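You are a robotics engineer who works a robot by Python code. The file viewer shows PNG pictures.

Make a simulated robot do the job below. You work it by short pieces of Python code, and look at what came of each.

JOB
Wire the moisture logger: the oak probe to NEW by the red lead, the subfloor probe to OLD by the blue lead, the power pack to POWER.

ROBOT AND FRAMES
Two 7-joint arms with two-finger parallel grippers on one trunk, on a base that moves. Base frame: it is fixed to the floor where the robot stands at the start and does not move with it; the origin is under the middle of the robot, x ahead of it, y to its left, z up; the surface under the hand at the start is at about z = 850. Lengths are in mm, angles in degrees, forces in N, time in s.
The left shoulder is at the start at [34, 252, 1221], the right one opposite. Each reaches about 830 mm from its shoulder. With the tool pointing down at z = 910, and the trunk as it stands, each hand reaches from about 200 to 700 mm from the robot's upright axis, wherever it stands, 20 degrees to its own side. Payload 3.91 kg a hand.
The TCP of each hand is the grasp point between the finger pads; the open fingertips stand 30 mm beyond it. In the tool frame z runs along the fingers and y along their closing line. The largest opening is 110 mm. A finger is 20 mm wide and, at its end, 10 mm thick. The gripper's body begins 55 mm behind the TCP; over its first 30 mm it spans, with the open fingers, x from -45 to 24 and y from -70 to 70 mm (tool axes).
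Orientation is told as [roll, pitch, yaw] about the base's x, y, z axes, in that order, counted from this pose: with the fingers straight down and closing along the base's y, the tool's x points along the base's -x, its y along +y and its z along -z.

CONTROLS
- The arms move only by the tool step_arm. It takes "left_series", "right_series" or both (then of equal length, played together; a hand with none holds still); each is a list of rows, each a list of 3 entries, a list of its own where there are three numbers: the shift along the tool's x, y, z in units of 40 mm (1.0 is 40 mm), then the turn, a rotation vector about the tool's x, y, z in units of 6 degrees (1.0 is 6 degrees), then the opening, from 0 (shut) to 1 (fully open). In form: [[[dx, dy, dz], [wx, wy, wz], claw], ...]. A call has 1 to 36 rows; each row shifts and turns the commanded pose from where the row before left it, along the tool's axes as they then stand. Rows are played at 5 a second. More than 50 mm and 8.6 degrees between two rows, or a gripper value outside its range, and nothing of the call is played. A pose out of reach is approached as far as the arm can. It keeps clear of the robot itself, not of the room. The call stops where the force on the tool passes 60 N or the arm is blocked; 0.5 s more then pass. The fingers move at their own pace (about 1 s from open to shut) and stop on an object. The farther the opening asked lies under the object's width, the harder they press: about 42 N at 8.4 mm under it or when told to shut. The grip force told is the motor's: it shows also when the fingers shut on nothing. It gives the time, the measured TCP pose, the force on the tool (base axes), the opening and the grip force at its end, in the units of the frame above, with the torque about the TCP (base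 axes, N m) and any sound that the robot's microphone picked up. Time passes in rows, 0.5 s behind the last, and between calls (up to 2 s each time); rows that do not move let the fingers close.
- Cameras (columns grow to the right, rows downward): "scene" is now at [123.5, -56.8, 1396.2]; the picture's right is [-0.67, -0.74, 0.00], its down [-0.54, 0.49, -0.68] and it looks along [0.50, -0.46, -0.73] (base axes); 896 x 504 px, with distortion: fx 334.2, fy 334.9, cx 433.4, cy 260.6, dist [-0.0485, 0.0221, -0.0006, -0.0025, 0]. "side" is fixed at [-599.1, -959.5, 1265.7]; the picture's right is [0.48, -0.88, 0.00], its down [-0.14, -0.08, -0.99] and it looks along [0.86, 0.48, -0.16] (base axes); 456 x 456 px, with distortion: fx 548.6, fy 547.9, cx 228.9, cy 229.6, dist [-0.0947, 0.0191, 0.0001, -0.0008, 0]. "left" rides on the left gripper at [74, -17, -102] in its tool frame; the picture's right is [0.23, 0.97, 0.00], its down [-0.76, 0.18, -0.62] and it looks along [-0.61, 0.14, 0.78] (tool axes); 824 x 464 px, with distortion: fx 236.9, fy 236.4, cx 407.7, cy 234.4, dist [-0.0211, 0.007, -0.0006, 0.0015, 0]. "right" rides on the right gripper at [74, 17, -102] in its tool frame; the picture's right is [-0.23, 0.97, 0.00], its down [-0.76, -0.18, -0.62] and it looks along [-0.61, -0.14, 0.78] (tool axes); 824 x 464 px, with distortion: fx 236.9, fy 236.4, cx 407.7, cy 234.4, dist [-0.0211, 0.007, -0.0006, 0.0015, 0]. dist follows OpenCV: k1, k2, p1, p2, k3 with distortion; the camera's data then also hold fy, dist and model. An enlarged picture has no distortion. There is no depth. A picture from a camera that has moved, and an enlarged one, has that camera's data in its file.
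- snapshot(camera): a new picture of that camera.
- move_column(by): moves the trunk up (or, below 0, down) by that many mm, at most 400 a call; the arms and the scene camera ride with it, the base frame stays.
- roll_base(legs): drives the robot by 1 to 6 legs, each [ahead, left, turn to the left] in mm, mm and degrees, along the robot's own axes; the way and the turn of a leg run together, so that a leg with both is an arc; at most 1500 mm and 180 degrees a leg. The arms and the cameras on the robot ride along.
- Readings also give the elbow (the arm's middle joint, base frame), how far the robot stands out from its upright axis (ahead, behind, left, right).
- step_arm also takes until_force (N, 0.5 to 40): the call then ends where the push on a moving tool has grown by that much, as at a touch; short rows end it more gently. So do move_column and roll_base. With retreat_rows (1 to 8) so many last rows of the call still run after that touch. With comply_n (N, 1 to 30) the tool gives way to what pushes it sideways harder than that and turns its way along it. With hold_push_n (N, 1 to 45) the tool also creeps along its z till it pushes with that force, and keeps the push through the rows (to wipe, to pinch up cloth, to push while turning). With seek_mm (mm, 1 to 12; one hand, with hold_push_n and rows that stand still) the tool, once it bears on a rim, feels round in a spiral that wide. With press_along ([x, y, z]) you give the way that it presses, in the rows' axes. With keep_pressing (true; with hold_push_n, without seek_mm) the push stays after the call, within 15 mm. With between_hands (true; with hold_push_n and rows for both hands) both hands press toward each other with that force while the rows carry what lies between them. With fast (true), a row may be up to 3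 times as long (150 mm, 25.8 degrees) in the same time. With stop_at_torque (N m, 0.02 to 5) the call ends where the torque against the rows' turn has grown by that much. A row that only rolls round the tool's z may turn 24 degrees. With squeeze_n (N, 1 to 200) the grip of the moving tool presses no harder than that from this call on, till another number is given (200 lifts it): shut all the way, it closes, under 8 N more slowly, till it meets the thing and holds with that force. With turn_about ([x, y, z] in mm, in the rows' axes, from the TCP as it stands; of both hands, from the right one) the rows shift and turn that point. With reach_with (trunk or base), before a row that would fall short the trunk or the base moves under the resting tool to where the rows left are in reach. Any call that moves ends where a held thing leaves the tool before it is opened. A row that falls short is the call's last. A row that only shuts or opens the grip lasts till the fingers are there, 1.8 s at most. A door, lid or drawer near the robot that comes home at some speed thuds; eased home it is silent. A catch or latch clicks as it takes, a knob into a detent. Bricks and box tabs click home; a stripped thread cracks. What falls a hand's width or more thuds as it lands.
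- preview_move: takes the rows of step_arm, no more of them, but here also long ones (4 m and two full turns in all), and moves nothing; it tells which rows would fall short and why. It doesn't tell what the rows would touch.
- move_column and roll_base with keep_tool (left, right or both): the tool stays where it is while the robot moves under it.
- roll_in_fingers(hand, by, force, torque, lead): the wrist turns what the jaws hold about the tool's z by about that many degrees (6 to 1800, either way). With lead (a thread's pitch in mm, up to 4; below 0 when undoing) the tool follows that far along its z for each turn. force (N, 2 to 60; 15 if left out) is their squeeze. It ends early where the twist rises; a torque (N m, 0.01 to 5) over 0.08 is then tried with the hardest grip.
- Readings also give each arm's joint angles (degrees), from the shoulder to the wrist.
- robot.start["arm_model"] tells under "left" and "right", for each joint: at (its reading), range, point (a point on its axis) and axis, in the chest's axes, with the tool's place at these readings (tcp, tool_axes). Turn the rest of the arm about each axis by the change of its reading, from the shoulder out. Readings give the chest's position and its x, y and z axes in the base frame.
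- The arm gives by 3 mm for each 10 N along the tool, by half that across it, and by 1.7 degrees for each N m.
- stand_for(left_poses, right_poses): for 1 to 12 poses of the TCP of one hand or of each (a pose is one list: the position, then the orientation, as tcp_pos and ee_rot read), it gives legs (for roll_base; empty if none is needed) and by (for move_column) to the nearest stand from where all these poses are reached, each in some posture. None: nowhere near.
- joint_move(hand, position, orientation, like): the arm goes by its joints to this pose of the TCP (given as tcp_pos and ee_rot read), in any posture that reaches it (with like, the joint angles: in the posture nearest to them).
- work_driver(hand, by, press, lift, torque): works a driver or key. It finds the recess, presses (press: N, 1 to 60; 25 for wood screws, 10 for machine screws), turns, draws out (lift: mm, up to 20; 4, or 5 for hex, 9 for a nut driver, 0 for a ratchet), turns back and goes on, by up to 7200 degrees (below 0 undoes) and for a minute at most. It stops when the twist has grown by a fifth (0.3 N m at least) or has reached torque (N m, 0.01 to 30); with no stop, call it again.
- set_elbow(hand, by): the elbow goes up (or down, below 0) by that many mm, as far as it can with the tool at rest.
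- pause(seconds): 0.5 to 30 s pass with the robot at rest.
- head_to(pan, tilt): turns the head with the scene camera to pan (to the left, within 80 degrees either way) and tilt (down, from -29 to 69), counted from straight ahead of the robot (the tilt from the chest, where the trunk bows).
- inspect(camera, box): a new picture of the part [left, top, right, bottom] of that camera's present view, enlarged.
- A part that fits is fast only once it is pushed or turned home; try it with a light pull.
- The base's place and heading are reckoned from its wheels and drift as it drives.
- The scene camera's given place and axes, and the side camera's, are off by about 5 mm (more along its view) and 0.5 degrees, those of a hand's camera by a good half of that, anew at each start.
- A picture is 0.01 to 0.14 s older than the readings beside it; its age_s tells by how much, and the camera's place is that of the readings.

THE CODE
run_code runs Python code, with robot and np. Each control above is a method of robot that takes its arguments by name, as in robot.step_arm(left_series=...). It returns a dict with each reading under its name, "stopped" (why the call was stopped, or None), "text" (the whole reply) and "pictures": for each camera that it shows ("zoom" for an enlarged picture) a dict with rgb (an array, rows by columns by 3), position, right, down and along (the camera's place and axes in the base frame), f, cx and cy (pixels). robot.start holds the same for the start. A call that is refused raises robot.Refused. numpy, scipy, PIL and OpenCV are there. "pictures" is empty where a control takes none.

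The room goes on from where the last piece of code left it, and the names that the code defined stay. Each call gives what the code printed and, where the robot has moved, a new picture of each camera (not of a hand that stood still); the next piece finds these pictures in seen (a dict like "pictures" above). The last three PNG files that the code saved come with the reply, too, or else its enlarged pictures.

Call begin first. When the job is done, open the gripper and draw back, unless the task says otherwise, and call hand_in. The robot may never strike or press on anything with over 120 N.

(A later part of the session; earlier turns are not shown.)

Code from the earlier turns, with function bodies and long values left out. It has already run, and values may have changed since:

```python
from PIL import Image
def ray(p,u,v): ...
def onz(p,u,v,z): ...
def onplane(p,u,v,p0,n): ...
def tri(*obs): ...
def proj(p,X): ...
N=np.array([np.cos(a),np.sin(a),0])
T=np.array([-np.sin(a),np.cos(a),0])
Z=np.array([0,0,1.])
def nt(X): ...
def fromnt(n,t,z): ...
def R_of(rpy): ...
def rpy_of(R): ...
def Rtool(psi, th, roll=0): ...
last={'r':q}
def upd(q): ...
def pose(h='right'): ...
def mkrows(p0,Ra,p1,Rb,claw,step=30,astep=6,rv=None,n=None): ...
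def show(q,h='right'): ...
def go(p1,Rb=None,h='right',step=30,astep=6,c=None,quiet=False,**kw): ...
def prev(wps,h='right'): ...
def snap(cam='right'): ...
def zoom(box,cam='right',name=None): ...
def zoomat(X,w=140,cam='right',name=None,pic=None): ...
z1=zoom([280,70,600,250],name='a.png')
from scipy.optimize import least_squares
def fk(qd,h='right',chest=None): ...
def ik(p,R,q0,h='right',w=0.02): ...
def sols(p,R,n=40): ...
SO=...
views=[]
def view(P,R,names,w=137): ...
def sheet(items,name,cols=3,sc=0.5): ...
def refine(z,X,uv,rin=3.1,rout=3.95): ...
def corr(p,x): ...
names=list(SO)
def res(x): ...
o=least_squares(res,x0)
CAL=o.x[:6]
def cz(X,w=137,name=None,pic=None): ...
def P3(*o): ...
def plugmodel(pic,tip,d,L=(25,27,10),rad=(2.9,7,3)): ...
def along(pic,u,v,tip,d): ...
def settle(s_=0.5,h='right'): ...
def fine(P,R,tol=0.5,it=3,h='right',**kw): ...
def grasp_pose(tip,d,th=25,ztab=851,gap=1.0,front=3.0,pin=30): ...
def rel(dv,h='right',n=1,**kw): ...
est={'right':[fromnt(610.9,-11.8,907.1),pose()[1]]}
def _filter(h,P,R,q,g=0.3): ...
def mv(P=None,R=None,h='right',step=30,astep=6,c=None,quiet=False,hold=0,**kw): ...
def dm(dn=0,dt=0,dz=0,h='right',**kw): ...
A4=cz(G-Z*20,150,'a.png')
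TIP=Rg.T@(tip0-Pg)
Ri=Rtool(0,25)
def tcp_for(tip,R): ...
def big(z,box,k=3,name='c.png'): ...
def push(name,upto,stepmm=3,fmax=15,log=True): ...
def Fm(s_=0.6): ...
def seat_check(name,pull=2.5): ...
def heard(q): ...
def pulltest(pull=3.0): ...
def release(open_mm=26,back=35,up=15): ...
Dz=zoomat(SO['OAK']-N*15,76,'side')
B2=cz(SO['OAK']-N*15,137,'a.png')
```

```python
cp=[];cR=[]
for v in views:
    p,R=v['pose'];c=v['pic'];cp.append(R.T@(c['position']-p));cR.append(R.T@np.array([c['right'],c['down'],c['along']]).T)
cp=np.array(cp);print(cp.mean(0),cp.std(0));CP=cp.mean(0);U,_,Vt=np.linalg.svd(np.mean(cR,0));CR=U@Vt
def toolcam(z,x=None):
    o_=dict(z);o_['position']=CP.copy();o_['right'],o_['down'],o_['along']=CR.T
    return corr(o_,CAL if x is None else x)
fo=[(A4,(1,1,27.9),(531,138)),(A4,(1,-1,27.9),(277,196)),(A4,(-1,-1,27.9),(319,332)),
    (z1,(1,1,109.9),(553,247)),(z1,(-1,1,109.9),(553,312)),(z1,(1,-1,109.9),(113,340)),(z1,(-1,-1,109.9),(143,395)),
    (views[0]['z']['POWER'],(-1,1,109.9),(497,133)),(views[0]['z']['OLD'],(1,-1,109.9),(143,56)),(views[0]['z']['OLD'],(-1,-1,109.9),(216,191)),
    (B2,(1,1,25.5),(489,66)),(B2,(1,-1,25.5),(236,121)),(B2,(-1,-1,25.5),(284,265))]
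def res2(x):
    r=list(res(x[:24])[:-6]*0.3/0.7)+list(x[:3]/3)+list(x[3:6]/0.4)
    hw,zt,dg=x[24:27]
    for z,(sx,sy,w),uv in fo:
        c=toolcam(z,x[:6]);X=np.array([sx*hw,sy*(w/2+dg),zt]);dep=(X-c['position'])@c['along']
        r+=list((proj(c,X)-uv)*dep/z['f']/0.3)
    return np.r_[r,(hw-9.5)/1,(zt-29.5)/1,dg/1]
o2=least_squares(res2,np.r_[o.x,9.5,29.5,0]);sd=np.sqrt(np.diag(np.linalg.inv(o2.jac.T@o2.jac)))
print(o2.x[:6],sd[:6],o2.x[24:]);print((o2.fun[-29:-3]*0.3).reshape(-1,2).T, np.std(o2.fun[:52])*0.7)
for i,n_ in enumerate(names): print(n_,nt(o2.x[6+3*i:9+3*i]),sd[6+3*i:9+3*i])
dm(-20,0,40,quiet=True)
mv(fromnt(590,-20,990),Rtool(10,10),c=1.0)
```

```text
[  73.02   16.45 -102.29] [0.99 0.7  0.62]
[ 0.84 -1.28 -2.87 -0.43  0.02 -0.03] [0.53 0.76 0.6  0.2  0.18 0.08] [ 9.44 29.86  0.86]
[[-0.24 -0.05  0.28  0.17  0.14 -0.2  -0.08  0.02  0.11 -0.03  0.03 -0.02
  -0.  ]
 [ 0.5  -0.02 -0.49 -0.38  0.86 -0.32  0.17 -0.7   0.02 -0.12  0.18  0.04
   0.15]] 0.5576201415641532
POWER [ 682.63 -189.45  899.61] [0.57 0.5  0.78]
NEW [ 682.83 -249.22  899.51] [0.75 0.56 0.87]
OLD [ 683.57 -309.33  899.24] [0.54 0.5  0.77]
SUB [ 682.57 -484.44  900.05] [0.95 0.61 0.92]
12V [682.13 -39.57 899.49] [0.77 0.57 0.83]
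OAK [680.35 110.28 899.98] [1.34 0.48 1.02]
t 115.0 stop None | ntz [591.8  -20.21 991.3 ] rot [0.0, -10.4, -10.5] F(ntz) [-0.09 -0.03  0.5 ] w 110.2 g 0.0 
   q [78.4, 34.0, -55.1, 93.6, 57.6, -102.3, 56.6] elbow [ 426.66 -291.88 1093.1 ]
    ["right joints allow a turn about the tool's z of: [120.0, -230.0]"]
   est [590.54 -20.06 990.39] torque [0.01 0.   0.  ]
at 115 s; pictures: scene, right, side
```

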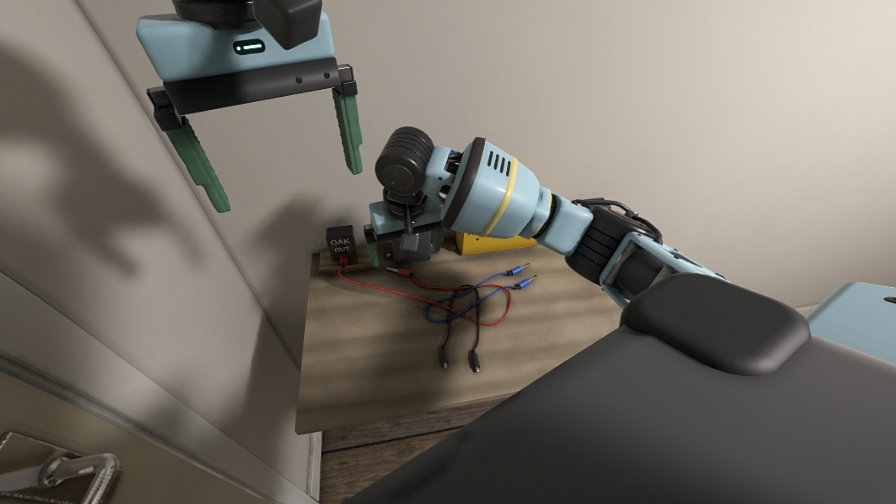

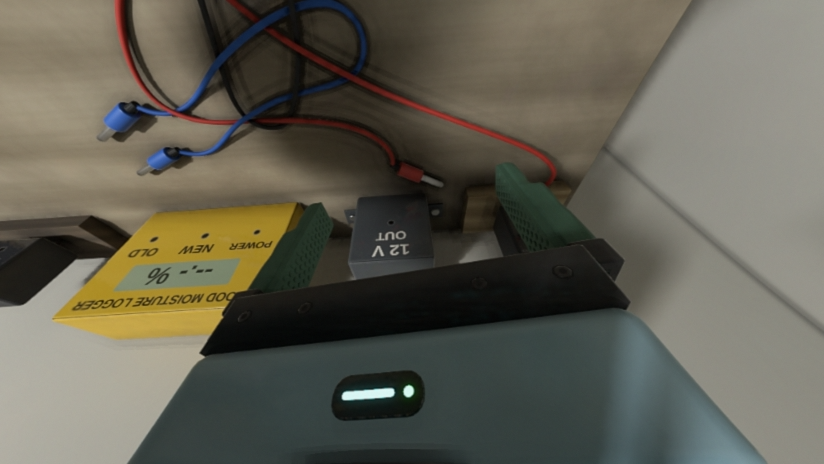

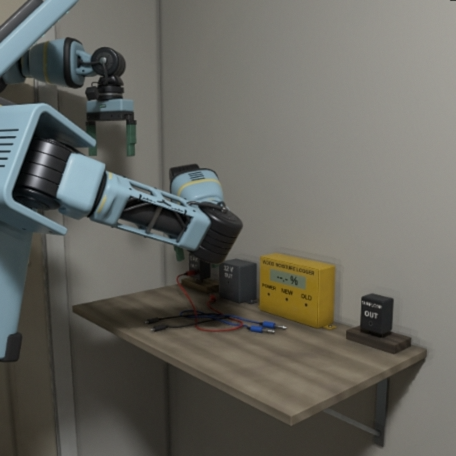

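```python
CAL=o2.x[:6].copy()
for i,n_ in enumerate(names): SO[n_]=o2.x[6+3*i:9+3*i].copy()
C1=corr(zoom([270,70,500,199],name='a.png'),CAL)
full=corr(seen['right'],CAL)
for uv in [(357,198),(428,197),(349,262),(435,257)]: print(nt(onplane(full,*uv,SO['12V'],N)))
for uv in [(157,213),(298,203),(54,319)]: print(nt(onplane(full,*uv,SO['NEW'],N)))
mv(fromnt(585,-70,950),Rtool(60,10),c=0.4,quiet=True)
C2=cz(fromnt(610,-60,860),240,'b.png')
```

```text
[682.13 -79.55 854.28]
[682.13   6.23 861.92]
[682.13 -77.99 948.23]
[682.13   4.37 949.08]
[ 682.83 -334.83  853.66]
[ 682.83 -152.93  854.63]
[ 682.83 -335.89  988.04]
at 117 s; pictures: scene, right, side, a.png, b.png
```

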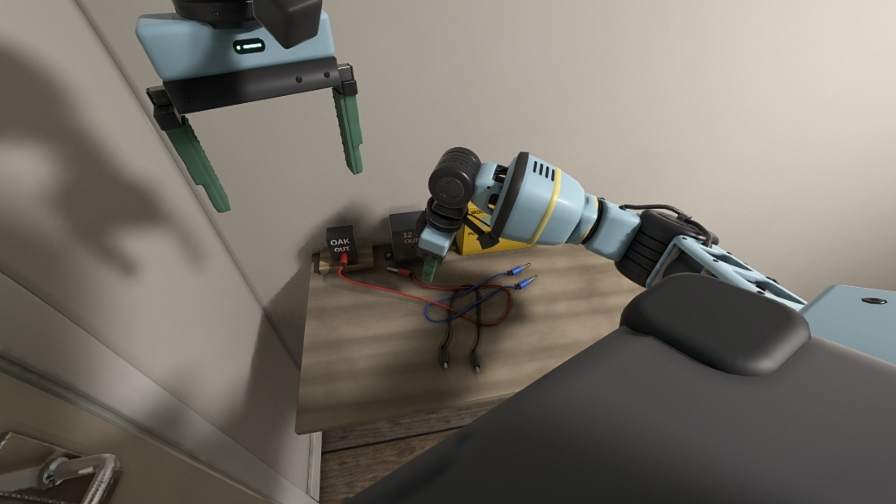

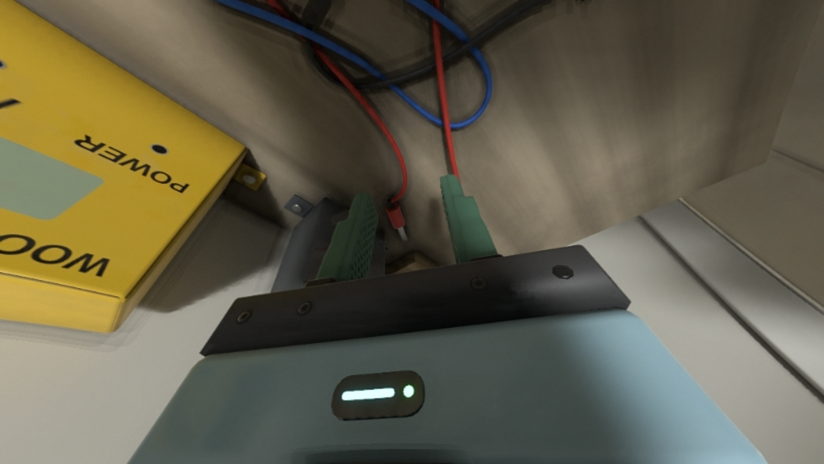

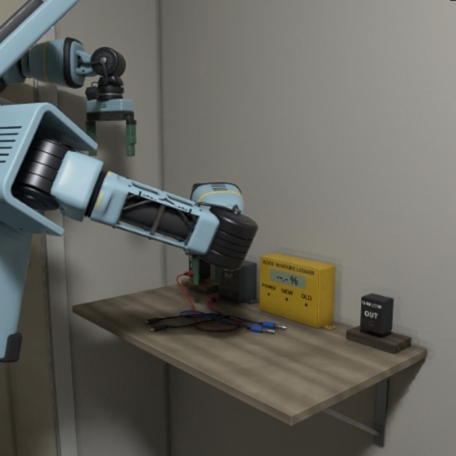

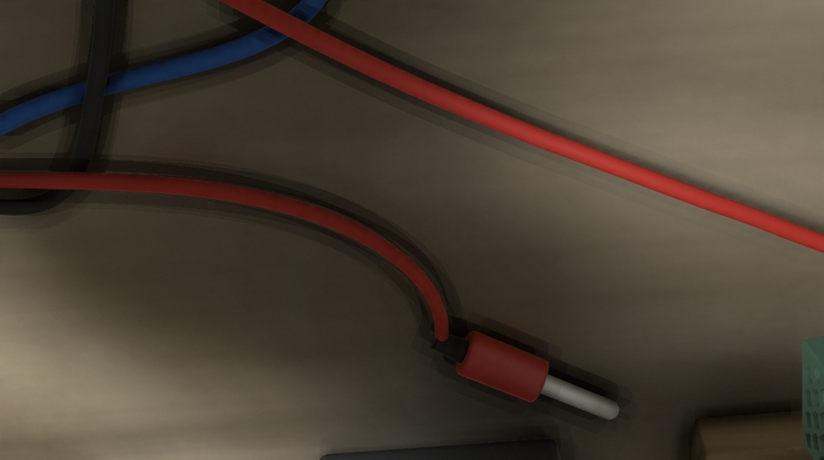

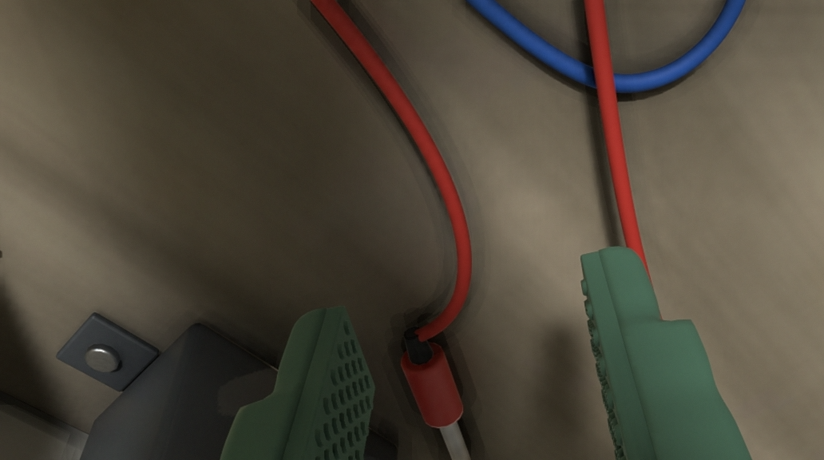

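```python
def dens(c,k=20):
    c=np.array(c,float);return np.vstack([np.linspace(c[i],c[i+1],k,endpoint=False) for i in range(len(c)-1)])
def curve3(pa,ca,pb,cb):
    out=[];D=dens(cb)
    for u,v in ca:
        best=None
        for u2,v2 in D:
            X,e=tri((pa,u,v),(pb,u2,v2))
            if 848<X[2]<900 and (best is None or e[0]<best[1]): best=(X,e[0])
        if best is not None: print(nt(best[0]),round(best[1],2));out.append(best[0])
    return out
cv=curve3(C1,[(442,335),(430,295),(400,258),(350,228),(300,208),(250,195),(180,185)],C2,[(425,335),(455,305),(464,265),(458,220),(440,170),(410,115),(370,62),(325,5)])
print('R1 strand',[nt(onz(C1,u,v,z)).round() for u,v,z in [(290,28,858),(450,103,860),(650,182,866),(820,242,872)]])
print('tip',nt(onz(C1,618,412,857.5)),nt(onz(C1,437,345,858.5)))
```

```text
[636.26 -31.04 855.81] 0.86
[623.45 -33.11 856.29] 0.08
[611.5  -40.13 856.69] 0.08
[601.17 -52.15 858.09] 0.01
[594.59 -64.12 858.58] 0.02
[589.89 -75.94 859.44] 0.02
[585.54 -92.39 860.88] 0.04
R1 strand [array([554., -57., 858.]), array([572., -22., 860.]), array([592.,  27., 866.]), array([608.,  72., 872.])]
tip [669.89  24.05 857.5 ] [638.88 -32.75 858.5 ]
at 117 s; pictures: none, as the robot has not moved
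```

```python
ZT=850.6
def pinch_pose(X,psi,th=20,gap=0.8,ahead=6):
    t=np.radians(th);dh=np.cos(np.radians(psi))*N+np.sin(np.radians(psi))*T
    c=np.array(X,float)-dh*ahead;c[2]=ZT+gap
    return c+(10*np.cos(t)-30*np.sin(t))*dh+(10*np.sin(t)+30*np.cos(t))*Z,Rtool(psi,th)
G,RG=pinch_pose(fromnt(605.5,-46.5,857),50,20,1.0,8)
mv(G+Z*25,RG,c=20/110,step=10,until_force=5,quiet=True)
mv(G,RG,step=3,until_force=3)
a_=cz(G-Z*20,200,'a.png')
mv(c=0.0,hold=6,squeeze_n=12)
b_=cz(G-Z*20,200,'b.png')
```

```text
t 121.7 stop None | ntz [599.85 -53.14 883.  ] rot [0.1, -19.8, 30.0] F(ntz) [ 0.03 -0.09  0.3 ] w 19.5 g 0.1 
   q [66.5, 44.7, -58.2, 94.3, 58.8, -73.2, 11.4] elbow [ 386.36 -356.88 1059.7 ]
    ["right joints allow a turn about the tool's z of: [220.0, -190.0]"]
   est [599.82 -53.25 883.15] torque [-0.02  0.    0.  ]
t 124.3 stop None | ntz [599.85 -53.14 882.9 ] rot [0.1, -19.8, 30.0] F(ntz) [ 0.08 -0.5   0.  ] w 3.4 g 15.6 
   q [66.5, 44.7, -58.2, 94.3, 58.7, -73.2, 11.4] elbow [ 386.36 -356.88 1059.7 ]
    ["right joints allow a turn about the tool's z of: [220.0, -190.0]"]
   est [599.83 -53.22 883.07] torque [ 0.02 -0.03  0.  ]
at 124 s; pictures: scene, right, side, a.png, b.png
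```

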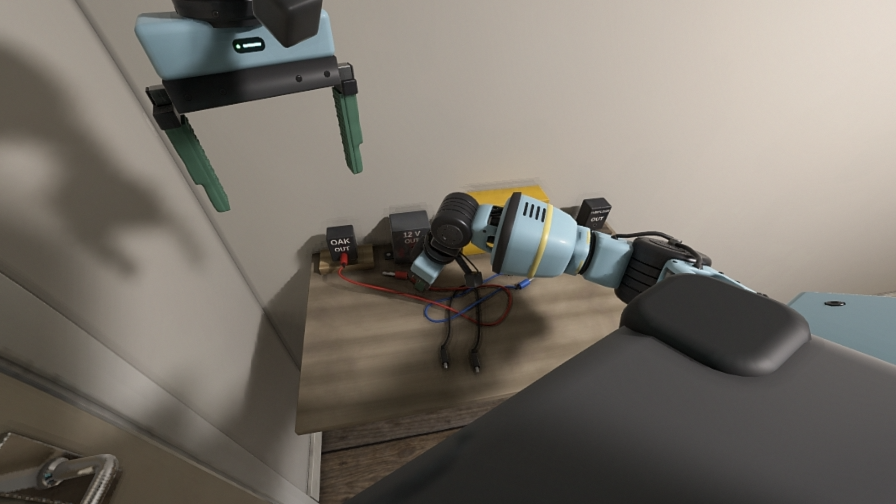

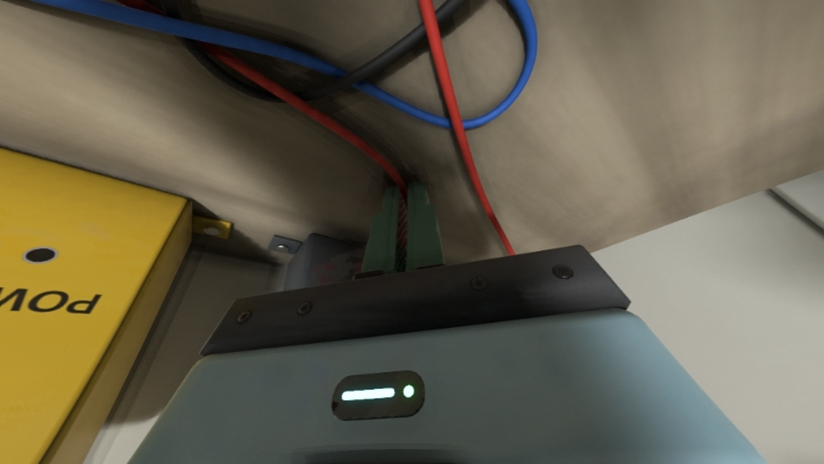

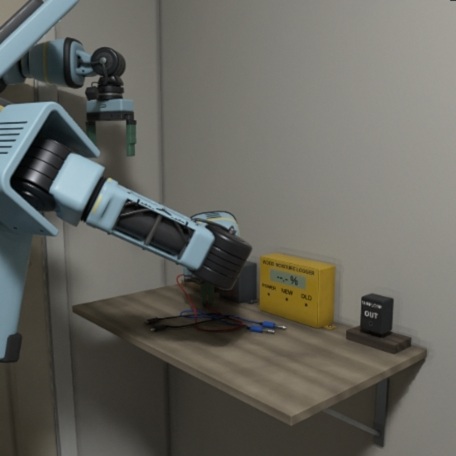

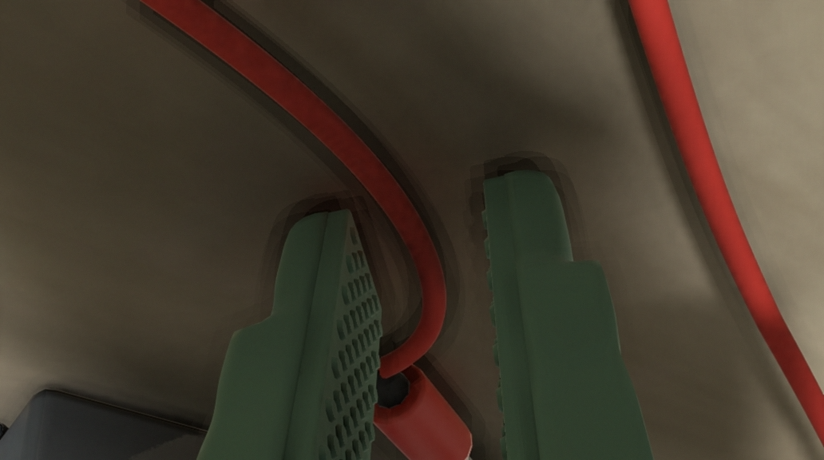

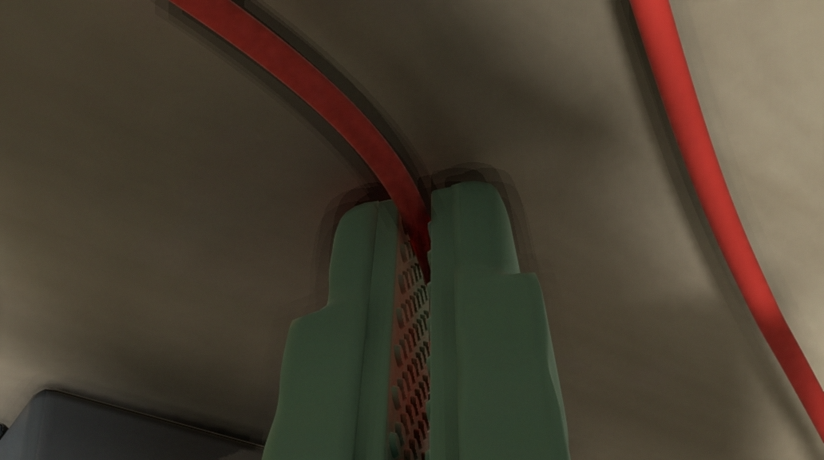

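```python
dm(-5,-4,14,step=4,quiet=True,until_force=4)
dm(-30,-24,0,step=4,until_force=4)
e_=zoomat(fromnt(600,-60,860),150,'scene','a.png')
d_=zoomat(fromnt(600,-60,860),100,'side','b.png')
```

```text
t 128.0 stop None | ntz [566.03 -80.67 898.6 ] rot [0.1, -19.8, 30.0] F(ntz) [-0.66  0.93  0.5 ] w 3.6 g 15.3 
   q [63.2, 51.9, -56.5, 105.4, 59.5, -74.2, 15.4] elbow [ 366.08 -395.02 1072.6 ]
    ["right joints allow a turn about the tool's z of: [220.0, -190.0]"]
   est [565.14 -80.87 897.47] torque [-0.04  0.01 -0.03]
at 128 s; pictures: scene, right, side, a.png, b.png
```

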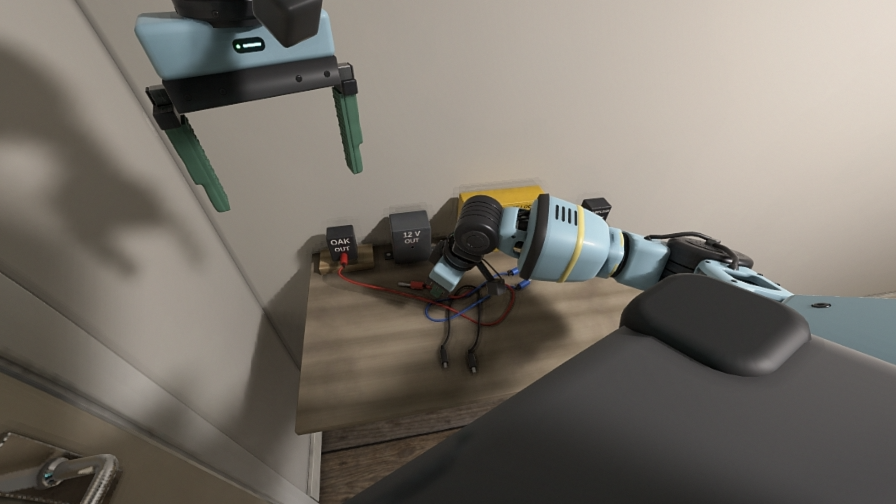

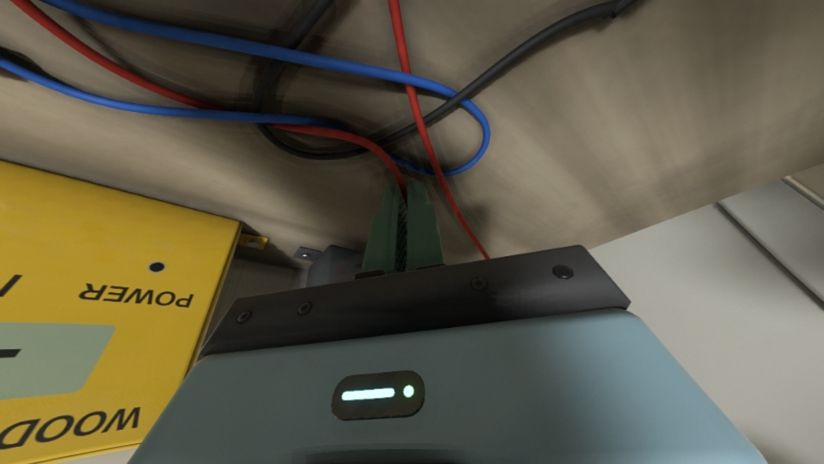

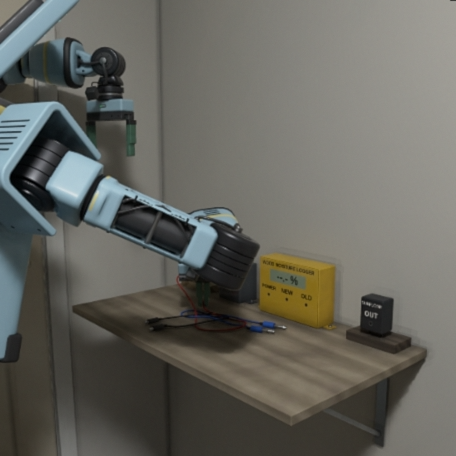

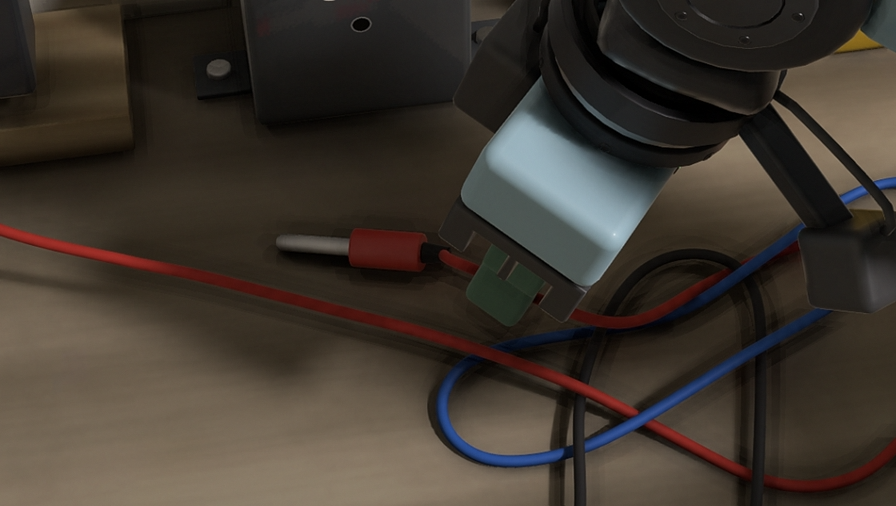

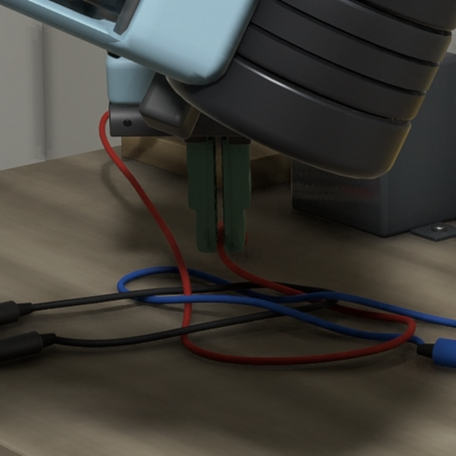

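```python
dm(2,0,-5,step=3,quiet=True,until_force=3)
mv(c=16/110,hold=4,quiet=True,squeeze_n=200)
dm(0,0,45,step=8,quiet=True)
mv(fromnt(600,-30,950),Rtool(10,10),c=0.6,quiet=True);settle()
C1=cz(fromnt(608,-35,858),150,'a.png')
mv(fromnt(590,-60,935),Rtool(70,15),c=0.4,quiet=True);settle()
C2=cz(fromnt(605,-40,858),170,'b.png')
```

```text
at 137 s; pictures: scene, right, side, a.png, b.png
```

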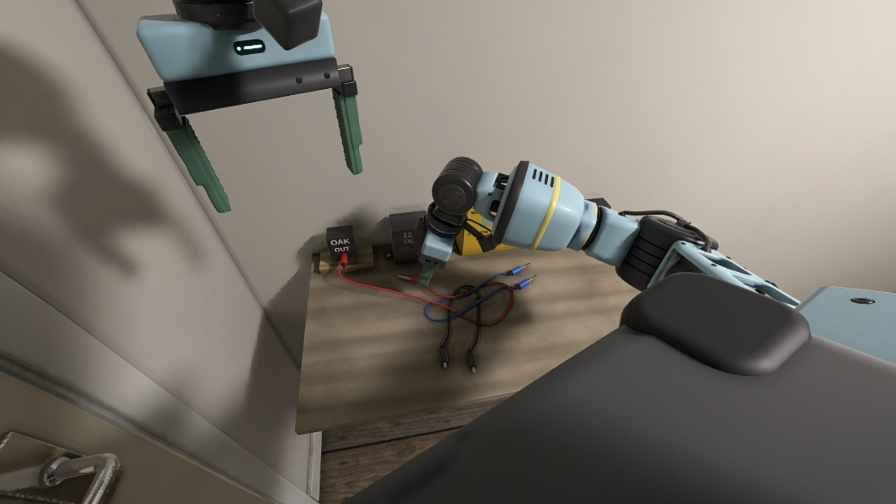

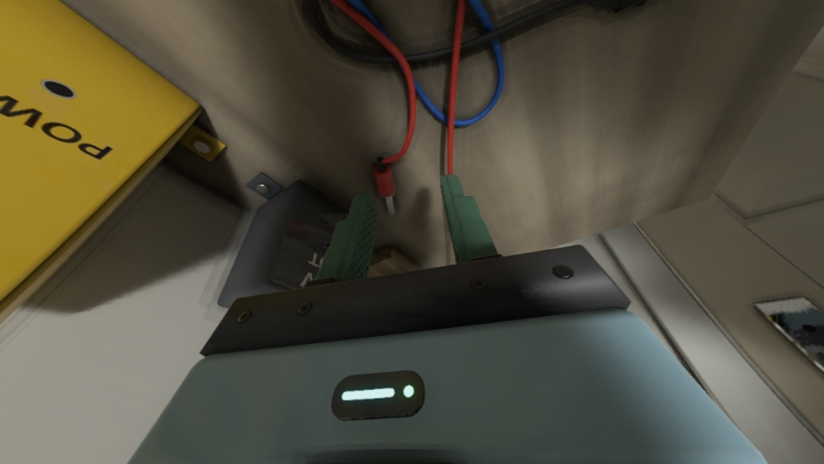

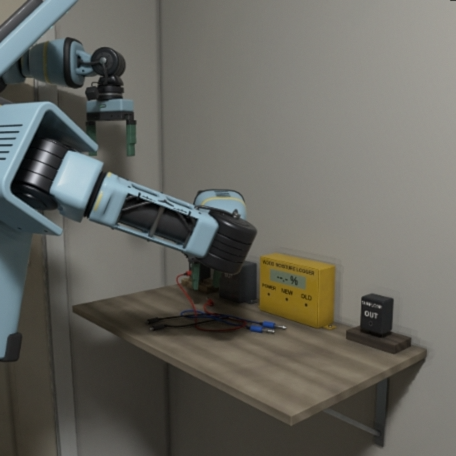

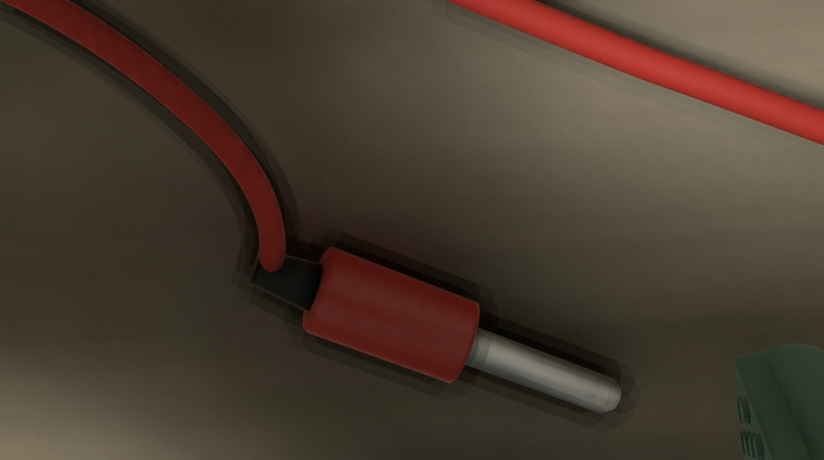

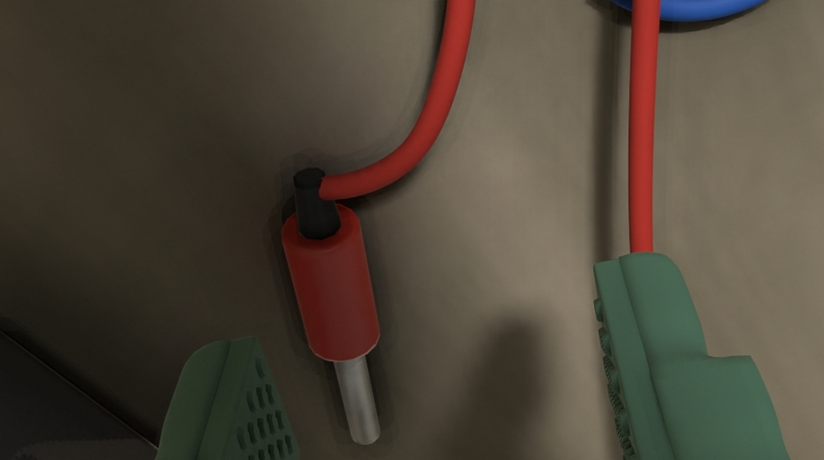

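```python
r2t=P3((C1,617,397),(C2,366,434));r2b=P3((C1,256,272),(C2,308,179));d2=r2t-r2b;print(np.linalg.norm(d2))
print(nt(onz(C1,617,397,857.6)),nt(onz(C1,256,272,857.6)))
BOX={'pack':((682,750),(-80,6),(850,951)),'logger':((682.5,750),(-337,-152),(850,990)),'oak':((680,730),(85,135),(850,950)),'sub':((682,730),(-510,-460),(850,950)),'wall':((748,900),(-900,900),(0,2000))}
def hand_pts():
    g=lambda xs,ys,zs:np.array([[x,y,z] for x in xs for y in ys for z in zs],float)
    a=g(np.linspace(-24,24,7),np.linspace(-66,66,12),np.linspace(-115,-55,7))
    b=g([-45],np.linspace(-30,30,5),np.linspace(-125,-65,5))
    c=g([54,74,94],[-3,17,37],[-130,-102,-85])
    return np.vstack([a,b,c])
HP=hand_pts()
def clear(P,R):
    W=np.array([nt(P+R@p) for p in HP]);out={}
    for k,b in BOX.items():
        lo=np.array([x[0] for x in b]);hi=np.array([x[1] for x in b])
        d=np.maximum(np.maximum(lo-W,W-hi),0);out[k]=round(float(np.linalg.norm(d,axis=1).min()),1)
    out['shelf']=round(float(W[:,2].min()-ZT),1);return out
G,RG,psi=grasp_pose(r2t,d2,25,ZT,0.7);print(nt(G),psi,clear(G,RG))
```

```text
[642.42  -1.   855.73] [0.04 0.04]
[612.12 -59.76 858.02] [0.04 0.04]
66.15455889542416
[641.07  -1.28 857.6 ] [612.41 -59.83 857.6 ]
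[617.33 -49.65 882.72] 62.720757022760466 {'pack': 6.8, 'logger': 38.8, 'oak': 135.6, 'sub': 311.4, 'wall': 72.7, 'shelf': 69.4}
at 137 s; pictures: none, as the robot has not moved
```

```python
def pick(tip,d,th=25,open_mm=26,pin=30,front=3.0,touch=True):
    global G,RG
    G,RG,psi=grasp_pose(tip,d,th,ZT,0.7,front,pin);print('G',nt(G),psi,clear(G,RG))
    mv(G+Z*30,RG,c=open_mm/110,step=12,until_force=5,quiet=True)
    if last['r']['stopped']: return False
    mv(G+Z*5,RG,step=4,until_force=3,quiet=True)
    if last['r']['stopped']: return False
    mv(G-Z*4,RG,step=1,until_force=3,quiet=True)
    if last['r']['stopped']:
        zc=pose()[0][2];print('touch z',zc)
        est['right'][0]=np.array([G[0],G[1],zc])*0.7+0.3*pose()[0]
        if zc>G[2]+2: return False
        dm(0,0,0.6,quiet=True)
    return True
def tz(name='a.png',w=137):
    pm,Rm=pose();z=zoom([412-w/2,203-w*0.281,412+w/2,203+w*0.281]);z=corr(z,CAL)
    if name: Image.fromarray((255*(z['rgb']/255.)**0.7).astype(np.uint8)).save(name)
    return z
r2t=fromnt(641.8,-1.1,857);d2=fromnt(np.cos(np.radians(63.2)),np.sin(np.radians(63.2)),0)
ok=pick(r2t,d2);print(ok)
g1=tz('a.png')
if ok:
    mv(c=0.0,hold=4,squeeze_n=200)
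    g2=tz('b.png')
```

```text
G [617.12 -49.96 882.72] 63.2 {'pack': 6.7, 'logger': 38.4, 'oak': 136.0, 'sub': 310.3, 'wall': 72.6, 'shelf': 69.4}
t 143.6 stop stopped in row 9 (right hand): the force on the tool changed by as much as was asked; the commanded pose now lies on the row's line, as far along as the tool got | ntz [617.08 -50.49 881.6 ] rot [-0.1, -25.0, 43.2] F(ntz) [ 0.17 -0.47  0.7 ] w 25.6 g 0.0 
   q [64.6, 44.3, -54.9, 88.7, 65.0, -67.1, -9.2] elbow [ 380.29 -359.2  1056.9 ]
    ["right joints allow a turn about the tool's z of: [240.0, -170.0]", "stopped in row 9 (right hand): the force on the tool changed by as much as was asked; the commanded pose now lies on the row's line, as far along as the tool got"]
   est [617.08 -50.49 881.6 ] torque [-0.03 -0.03 -0.02]
touch z 881.6
True
t 145.2 stop None | ntz [618.09 -50.34 881.6 ] rot [-0.1, -25.0, 43.3] F(ntz) [-0.73  0.26  0.2 ] w 12.4 g 42.3 
   q [64.7, 44.2, -54.9, 88.5, 65.1, -67.1, -9.4] elbow [ 383.27 -355.98 1058.4 ]
    ["right joints allow a turn about the tool's z of: [240.0, -170.0]"]
   est [617.42 -50.26 881.89] torque [ 0.01 -0.01 -0.01]
at 145 s; pictures: scene, right, side, a.png, b.png
```

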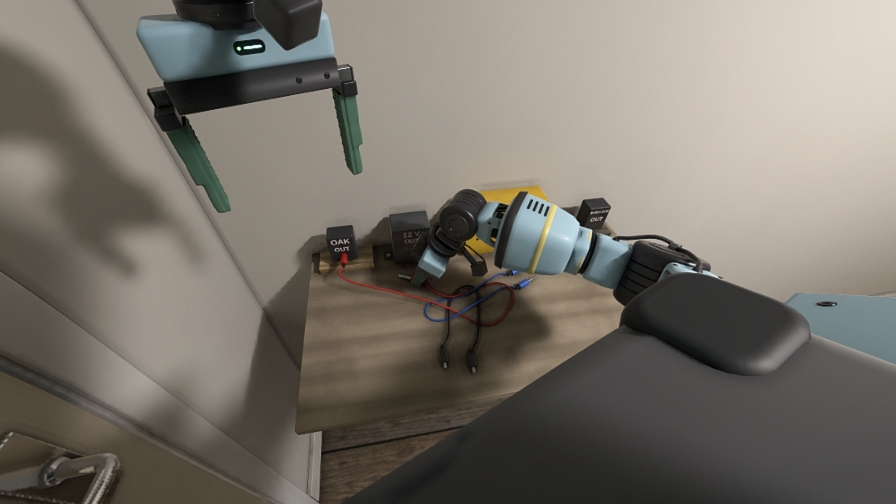

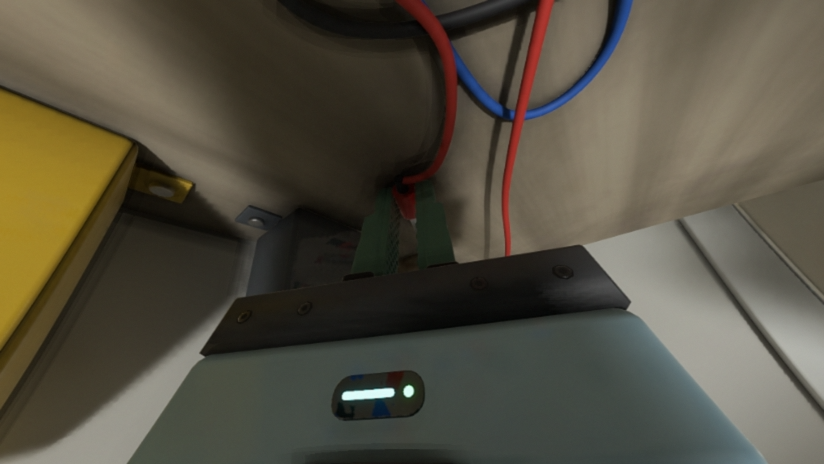

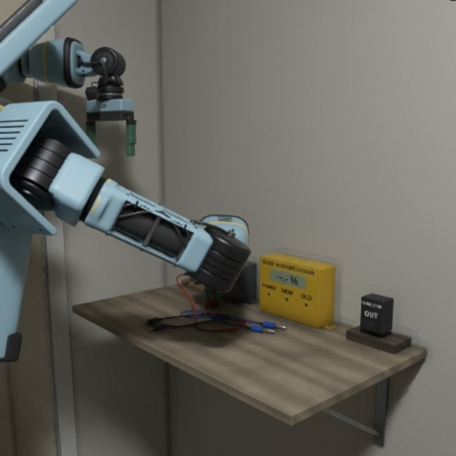

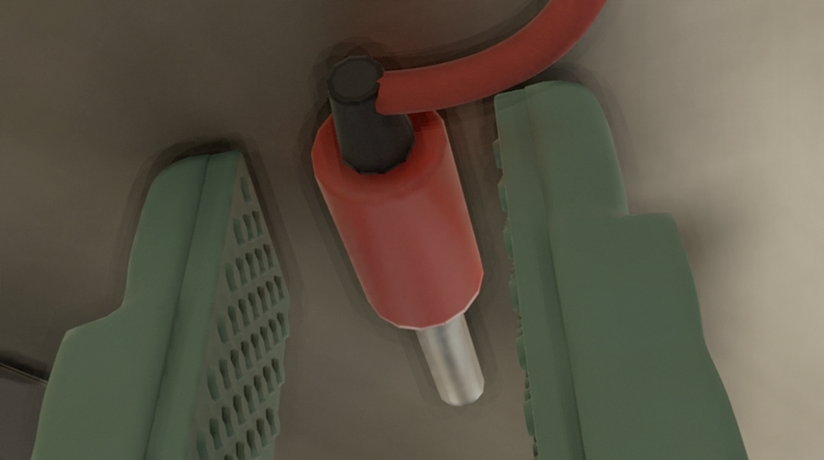

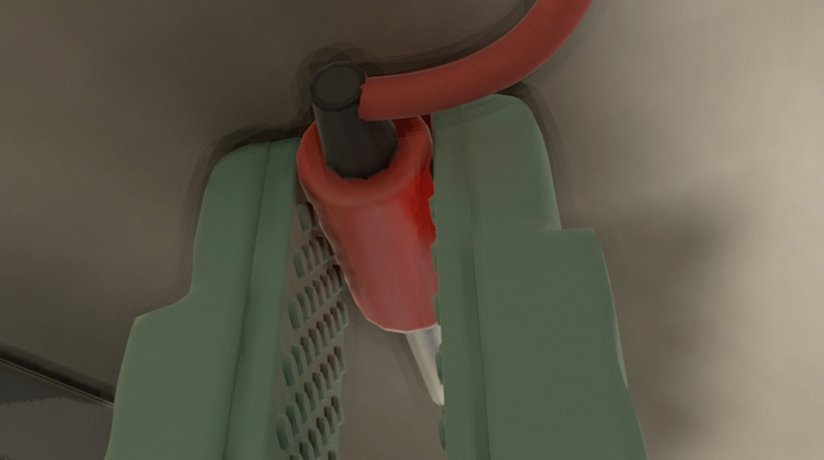

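```python
TIP=Ri.T@fromnt(54,-0.6,-24.6);TIP0=TIP.copy()
def carry(wps,f=5):
    for P,R in wps:
        q=mv(P,R,step=8,astep=4,until_force=f,quiet=True)
        print(nt(est['right'][0]),'F',nt(q['right_contact_force']),q['right_width'],heard(q))
        if q['stopped']: return False
    return True
carry([(est['right'][0]+fromnt(-14,-3,25),RG),(fromnt(595,-110,928),Rtool(35,25)),(fromnt(598,-190,928),Rtool(10,25)),(tcp_for(SO['NEW']-N*20,Ri),Ri)])
def sideview(name,back=15,fn='c.png'):
    global Dz
    Dz=zoomat(SO[name]-N*back,76,'side');big(Dz,(110,170,380,310),4,fn)
    P,R=est['right'];tip=P+R@TIP
    f=lambda X:((proj(Dz,X)-proj(Dz,SO[name]))*4).round(0)
    print('rel. to socket px: tip',f(tip),'pin base',f(tip-30*N),'relief',f(tip-66*N),'per mm',[((proj(Dz,tip+e)-proj(Dz,tip))*4).round(1) for e in (N,T,Z)])
sideview('NEW');g3=tz('a.png')
```

```text
[603.36 -53.27 907.23] F [-0.33  0.62 -0.8 ] 12.4 []
[ 594.94 -109.74  928.21] F [0.5  0.39 0.1 ] 12.4 []
[ 598.35 -190.39  927.91] F [-0.59 -0.43 -0.7 ] 12.4 []
[ 608.42 -248.81  924.08] F [0.27 0.42 0.  ] 12.4 []
rel. to socket px: tip [-141.   40.] pin base [-358.   99.] relief [-626.  172.] per mm [array([ 7.1, -1.9]), array([-7.4, -2.2]), array([ 0.1, -9.9])]
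at 156 s; pictures: scene, right, side, c.png, a.png
```

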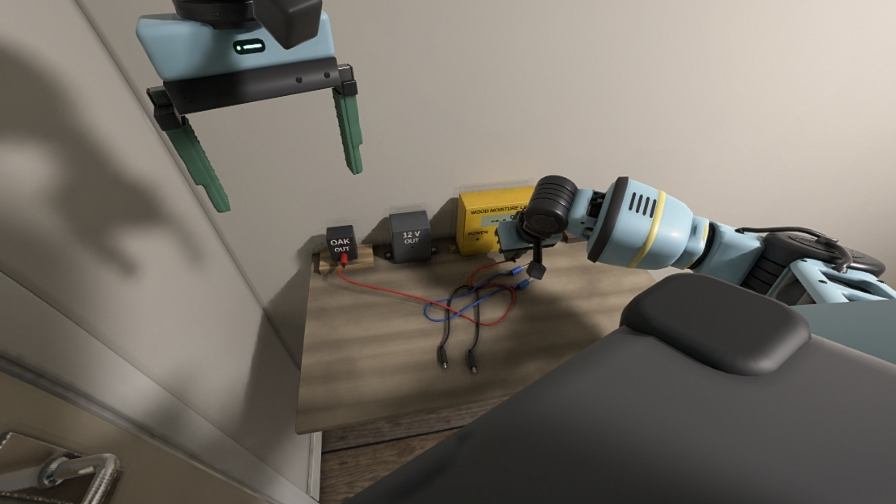

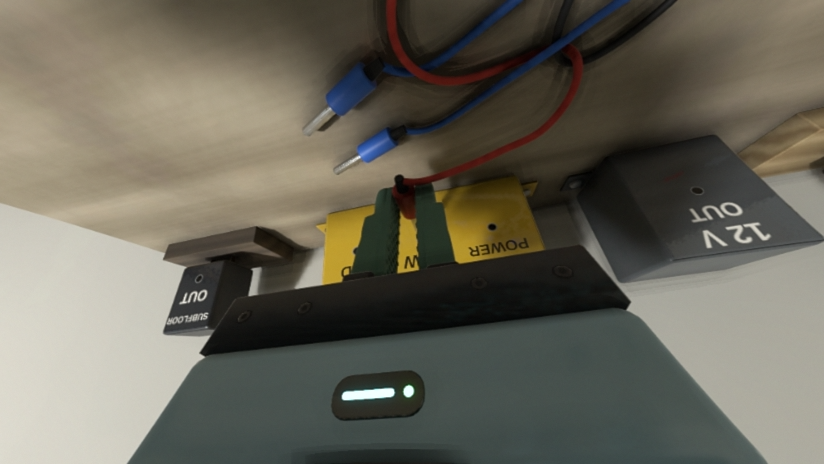

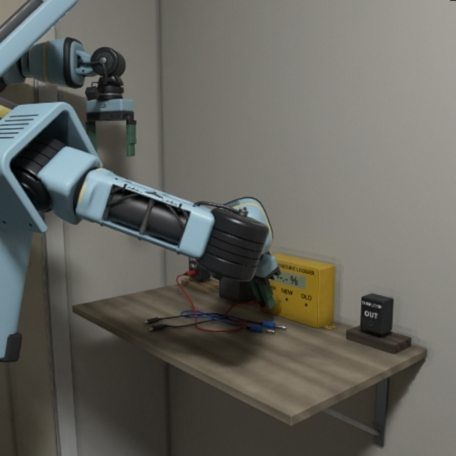

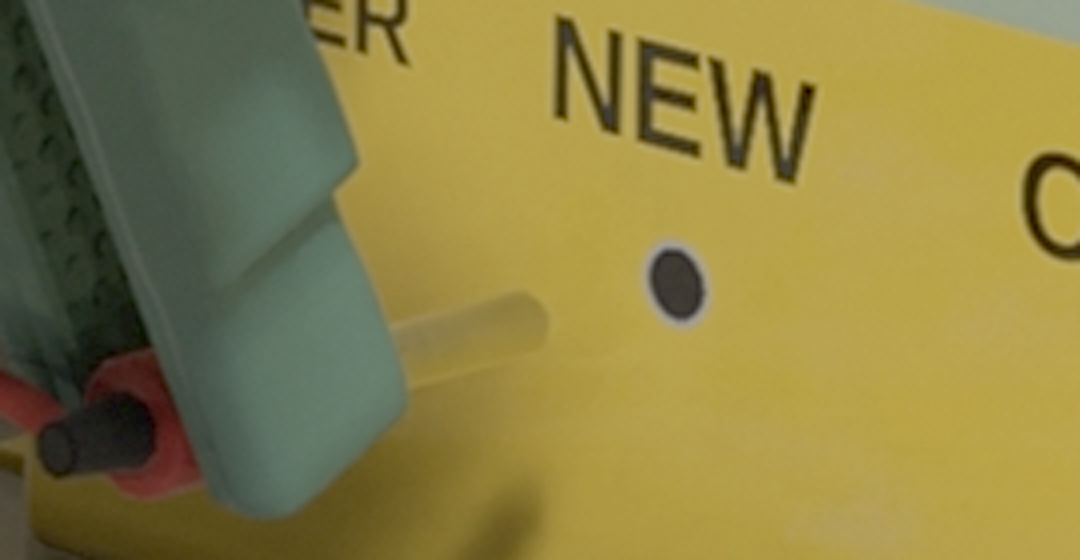

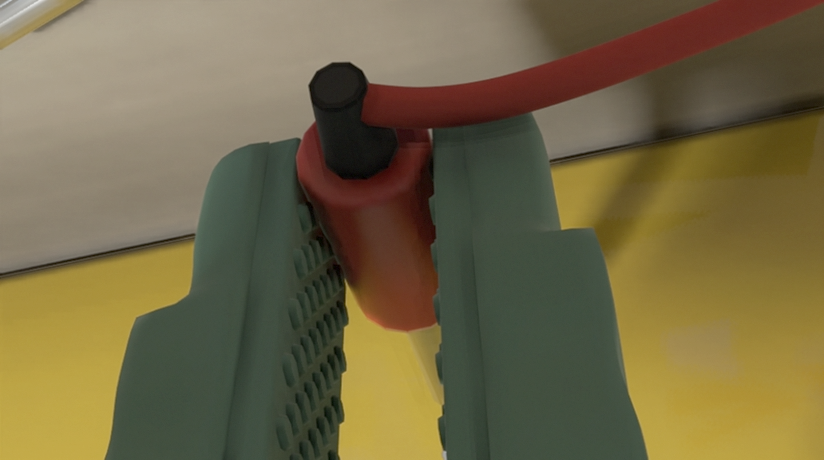

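```python
def enter(name,depth=6):
    mv(tcp_for(SO[name]-N*4,Ri),Ri,step=5,until_force=3,quiet=True)
    if last['r']['stopped']: return False
    q=mv(tcp_for(SO[name]+N*depth,Ri),Ri,step=1,until_force=4,quiet=True)
    print('tip',nt(pose()[0]+pose()[1]@TIP-SO[name]),'F',nt(q['right_contact_force']))
    return not q['stopped']
def home(name,full=30,fmax=22):
    snapd=False;F=Fm(0.5)
    for i in range(25):
        lat=np.array([F[1],F[2]]);lat=np.where(np.abs(lat)>2.0,np.clip(lat*0.12,-0.5,0.5),0)
        dep=(pose()[0]+pose()[1]@TIP-SO[name])@N
        st=3 if dep<full-5 else 2
        q=dm(st,lat[0],lat[1],step=1,hold=3,quiet=True,until_force=15)
        F=nt(q['right_contact_force']);d_=nt(pose()[0]+pose()[1]@TIP-SO[name])
        print('tip',d_,'F',F,q['right_width'],heard(q))
        if heard(q): snapd=True
        if q['stopped'] or F[0]<-fmax or np.hypot(F[1],F[2])>9 or (snapd and F[0]<-15): break
    return snapd
ok=enter('NEW')
if ok: sn=home('NEW')
sideview('NEW');g3=tz('a.png')
```

```text
tip [ 6.15 -0.57  1.09] F [-0.77 -1.98 -0.9 ]
tip [9.15 0.05 0.11] F [-2.83 -1.88 -1.3 ] 12.4 []
tip [11.41 -0.55  0.  ] F [-2.9  -1.69 -1.4 ] 12.4 []
tip [14.38 -1.7  -0.2 ] F [-3.9  -2.16 -2.1 ] 12.4 []
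tip [15.61  0.01  0.7 ] F [-5.4  -0.37 -0.2 ] 12.4 []
tip [16.69 -1.16  0.21] F [-8.83 -1.19  1.1 ] 12.4 []
tip [21.05 -1.28  0.01] F [-9.06 -2.02  0.1 ] 12.4 []
tip [24.    0.05 -0.17] F [-8.98 -1.35 -1.5 ] 12.4 []
tip [26.88 -0.22 -0.19] F [-9.14 -0.03 -0.4 ] 12.4 ['heard: snap']
tip [28.72 -1.47  0.11] F [-10.5   -1.27   0.4 ] 12.4 []
tip [28.68 -1.34 -0.07] F [-14.45  -1.53   0.  ] 12.4 []
tip [28.69 -1.39 -0.05] F [-19.62  -2.24   1.5 ] 12.4 []
rel. to socket px: tip [222. -54.] pin base [17.  2.] relief [-238.   71.] per mm [array([ 6.7, -1.8]), array([-7.4, -2.1]), array([ 0.2, -9.6])]
at 177 s; pictures: scene, right, side, c.png, a.png
```

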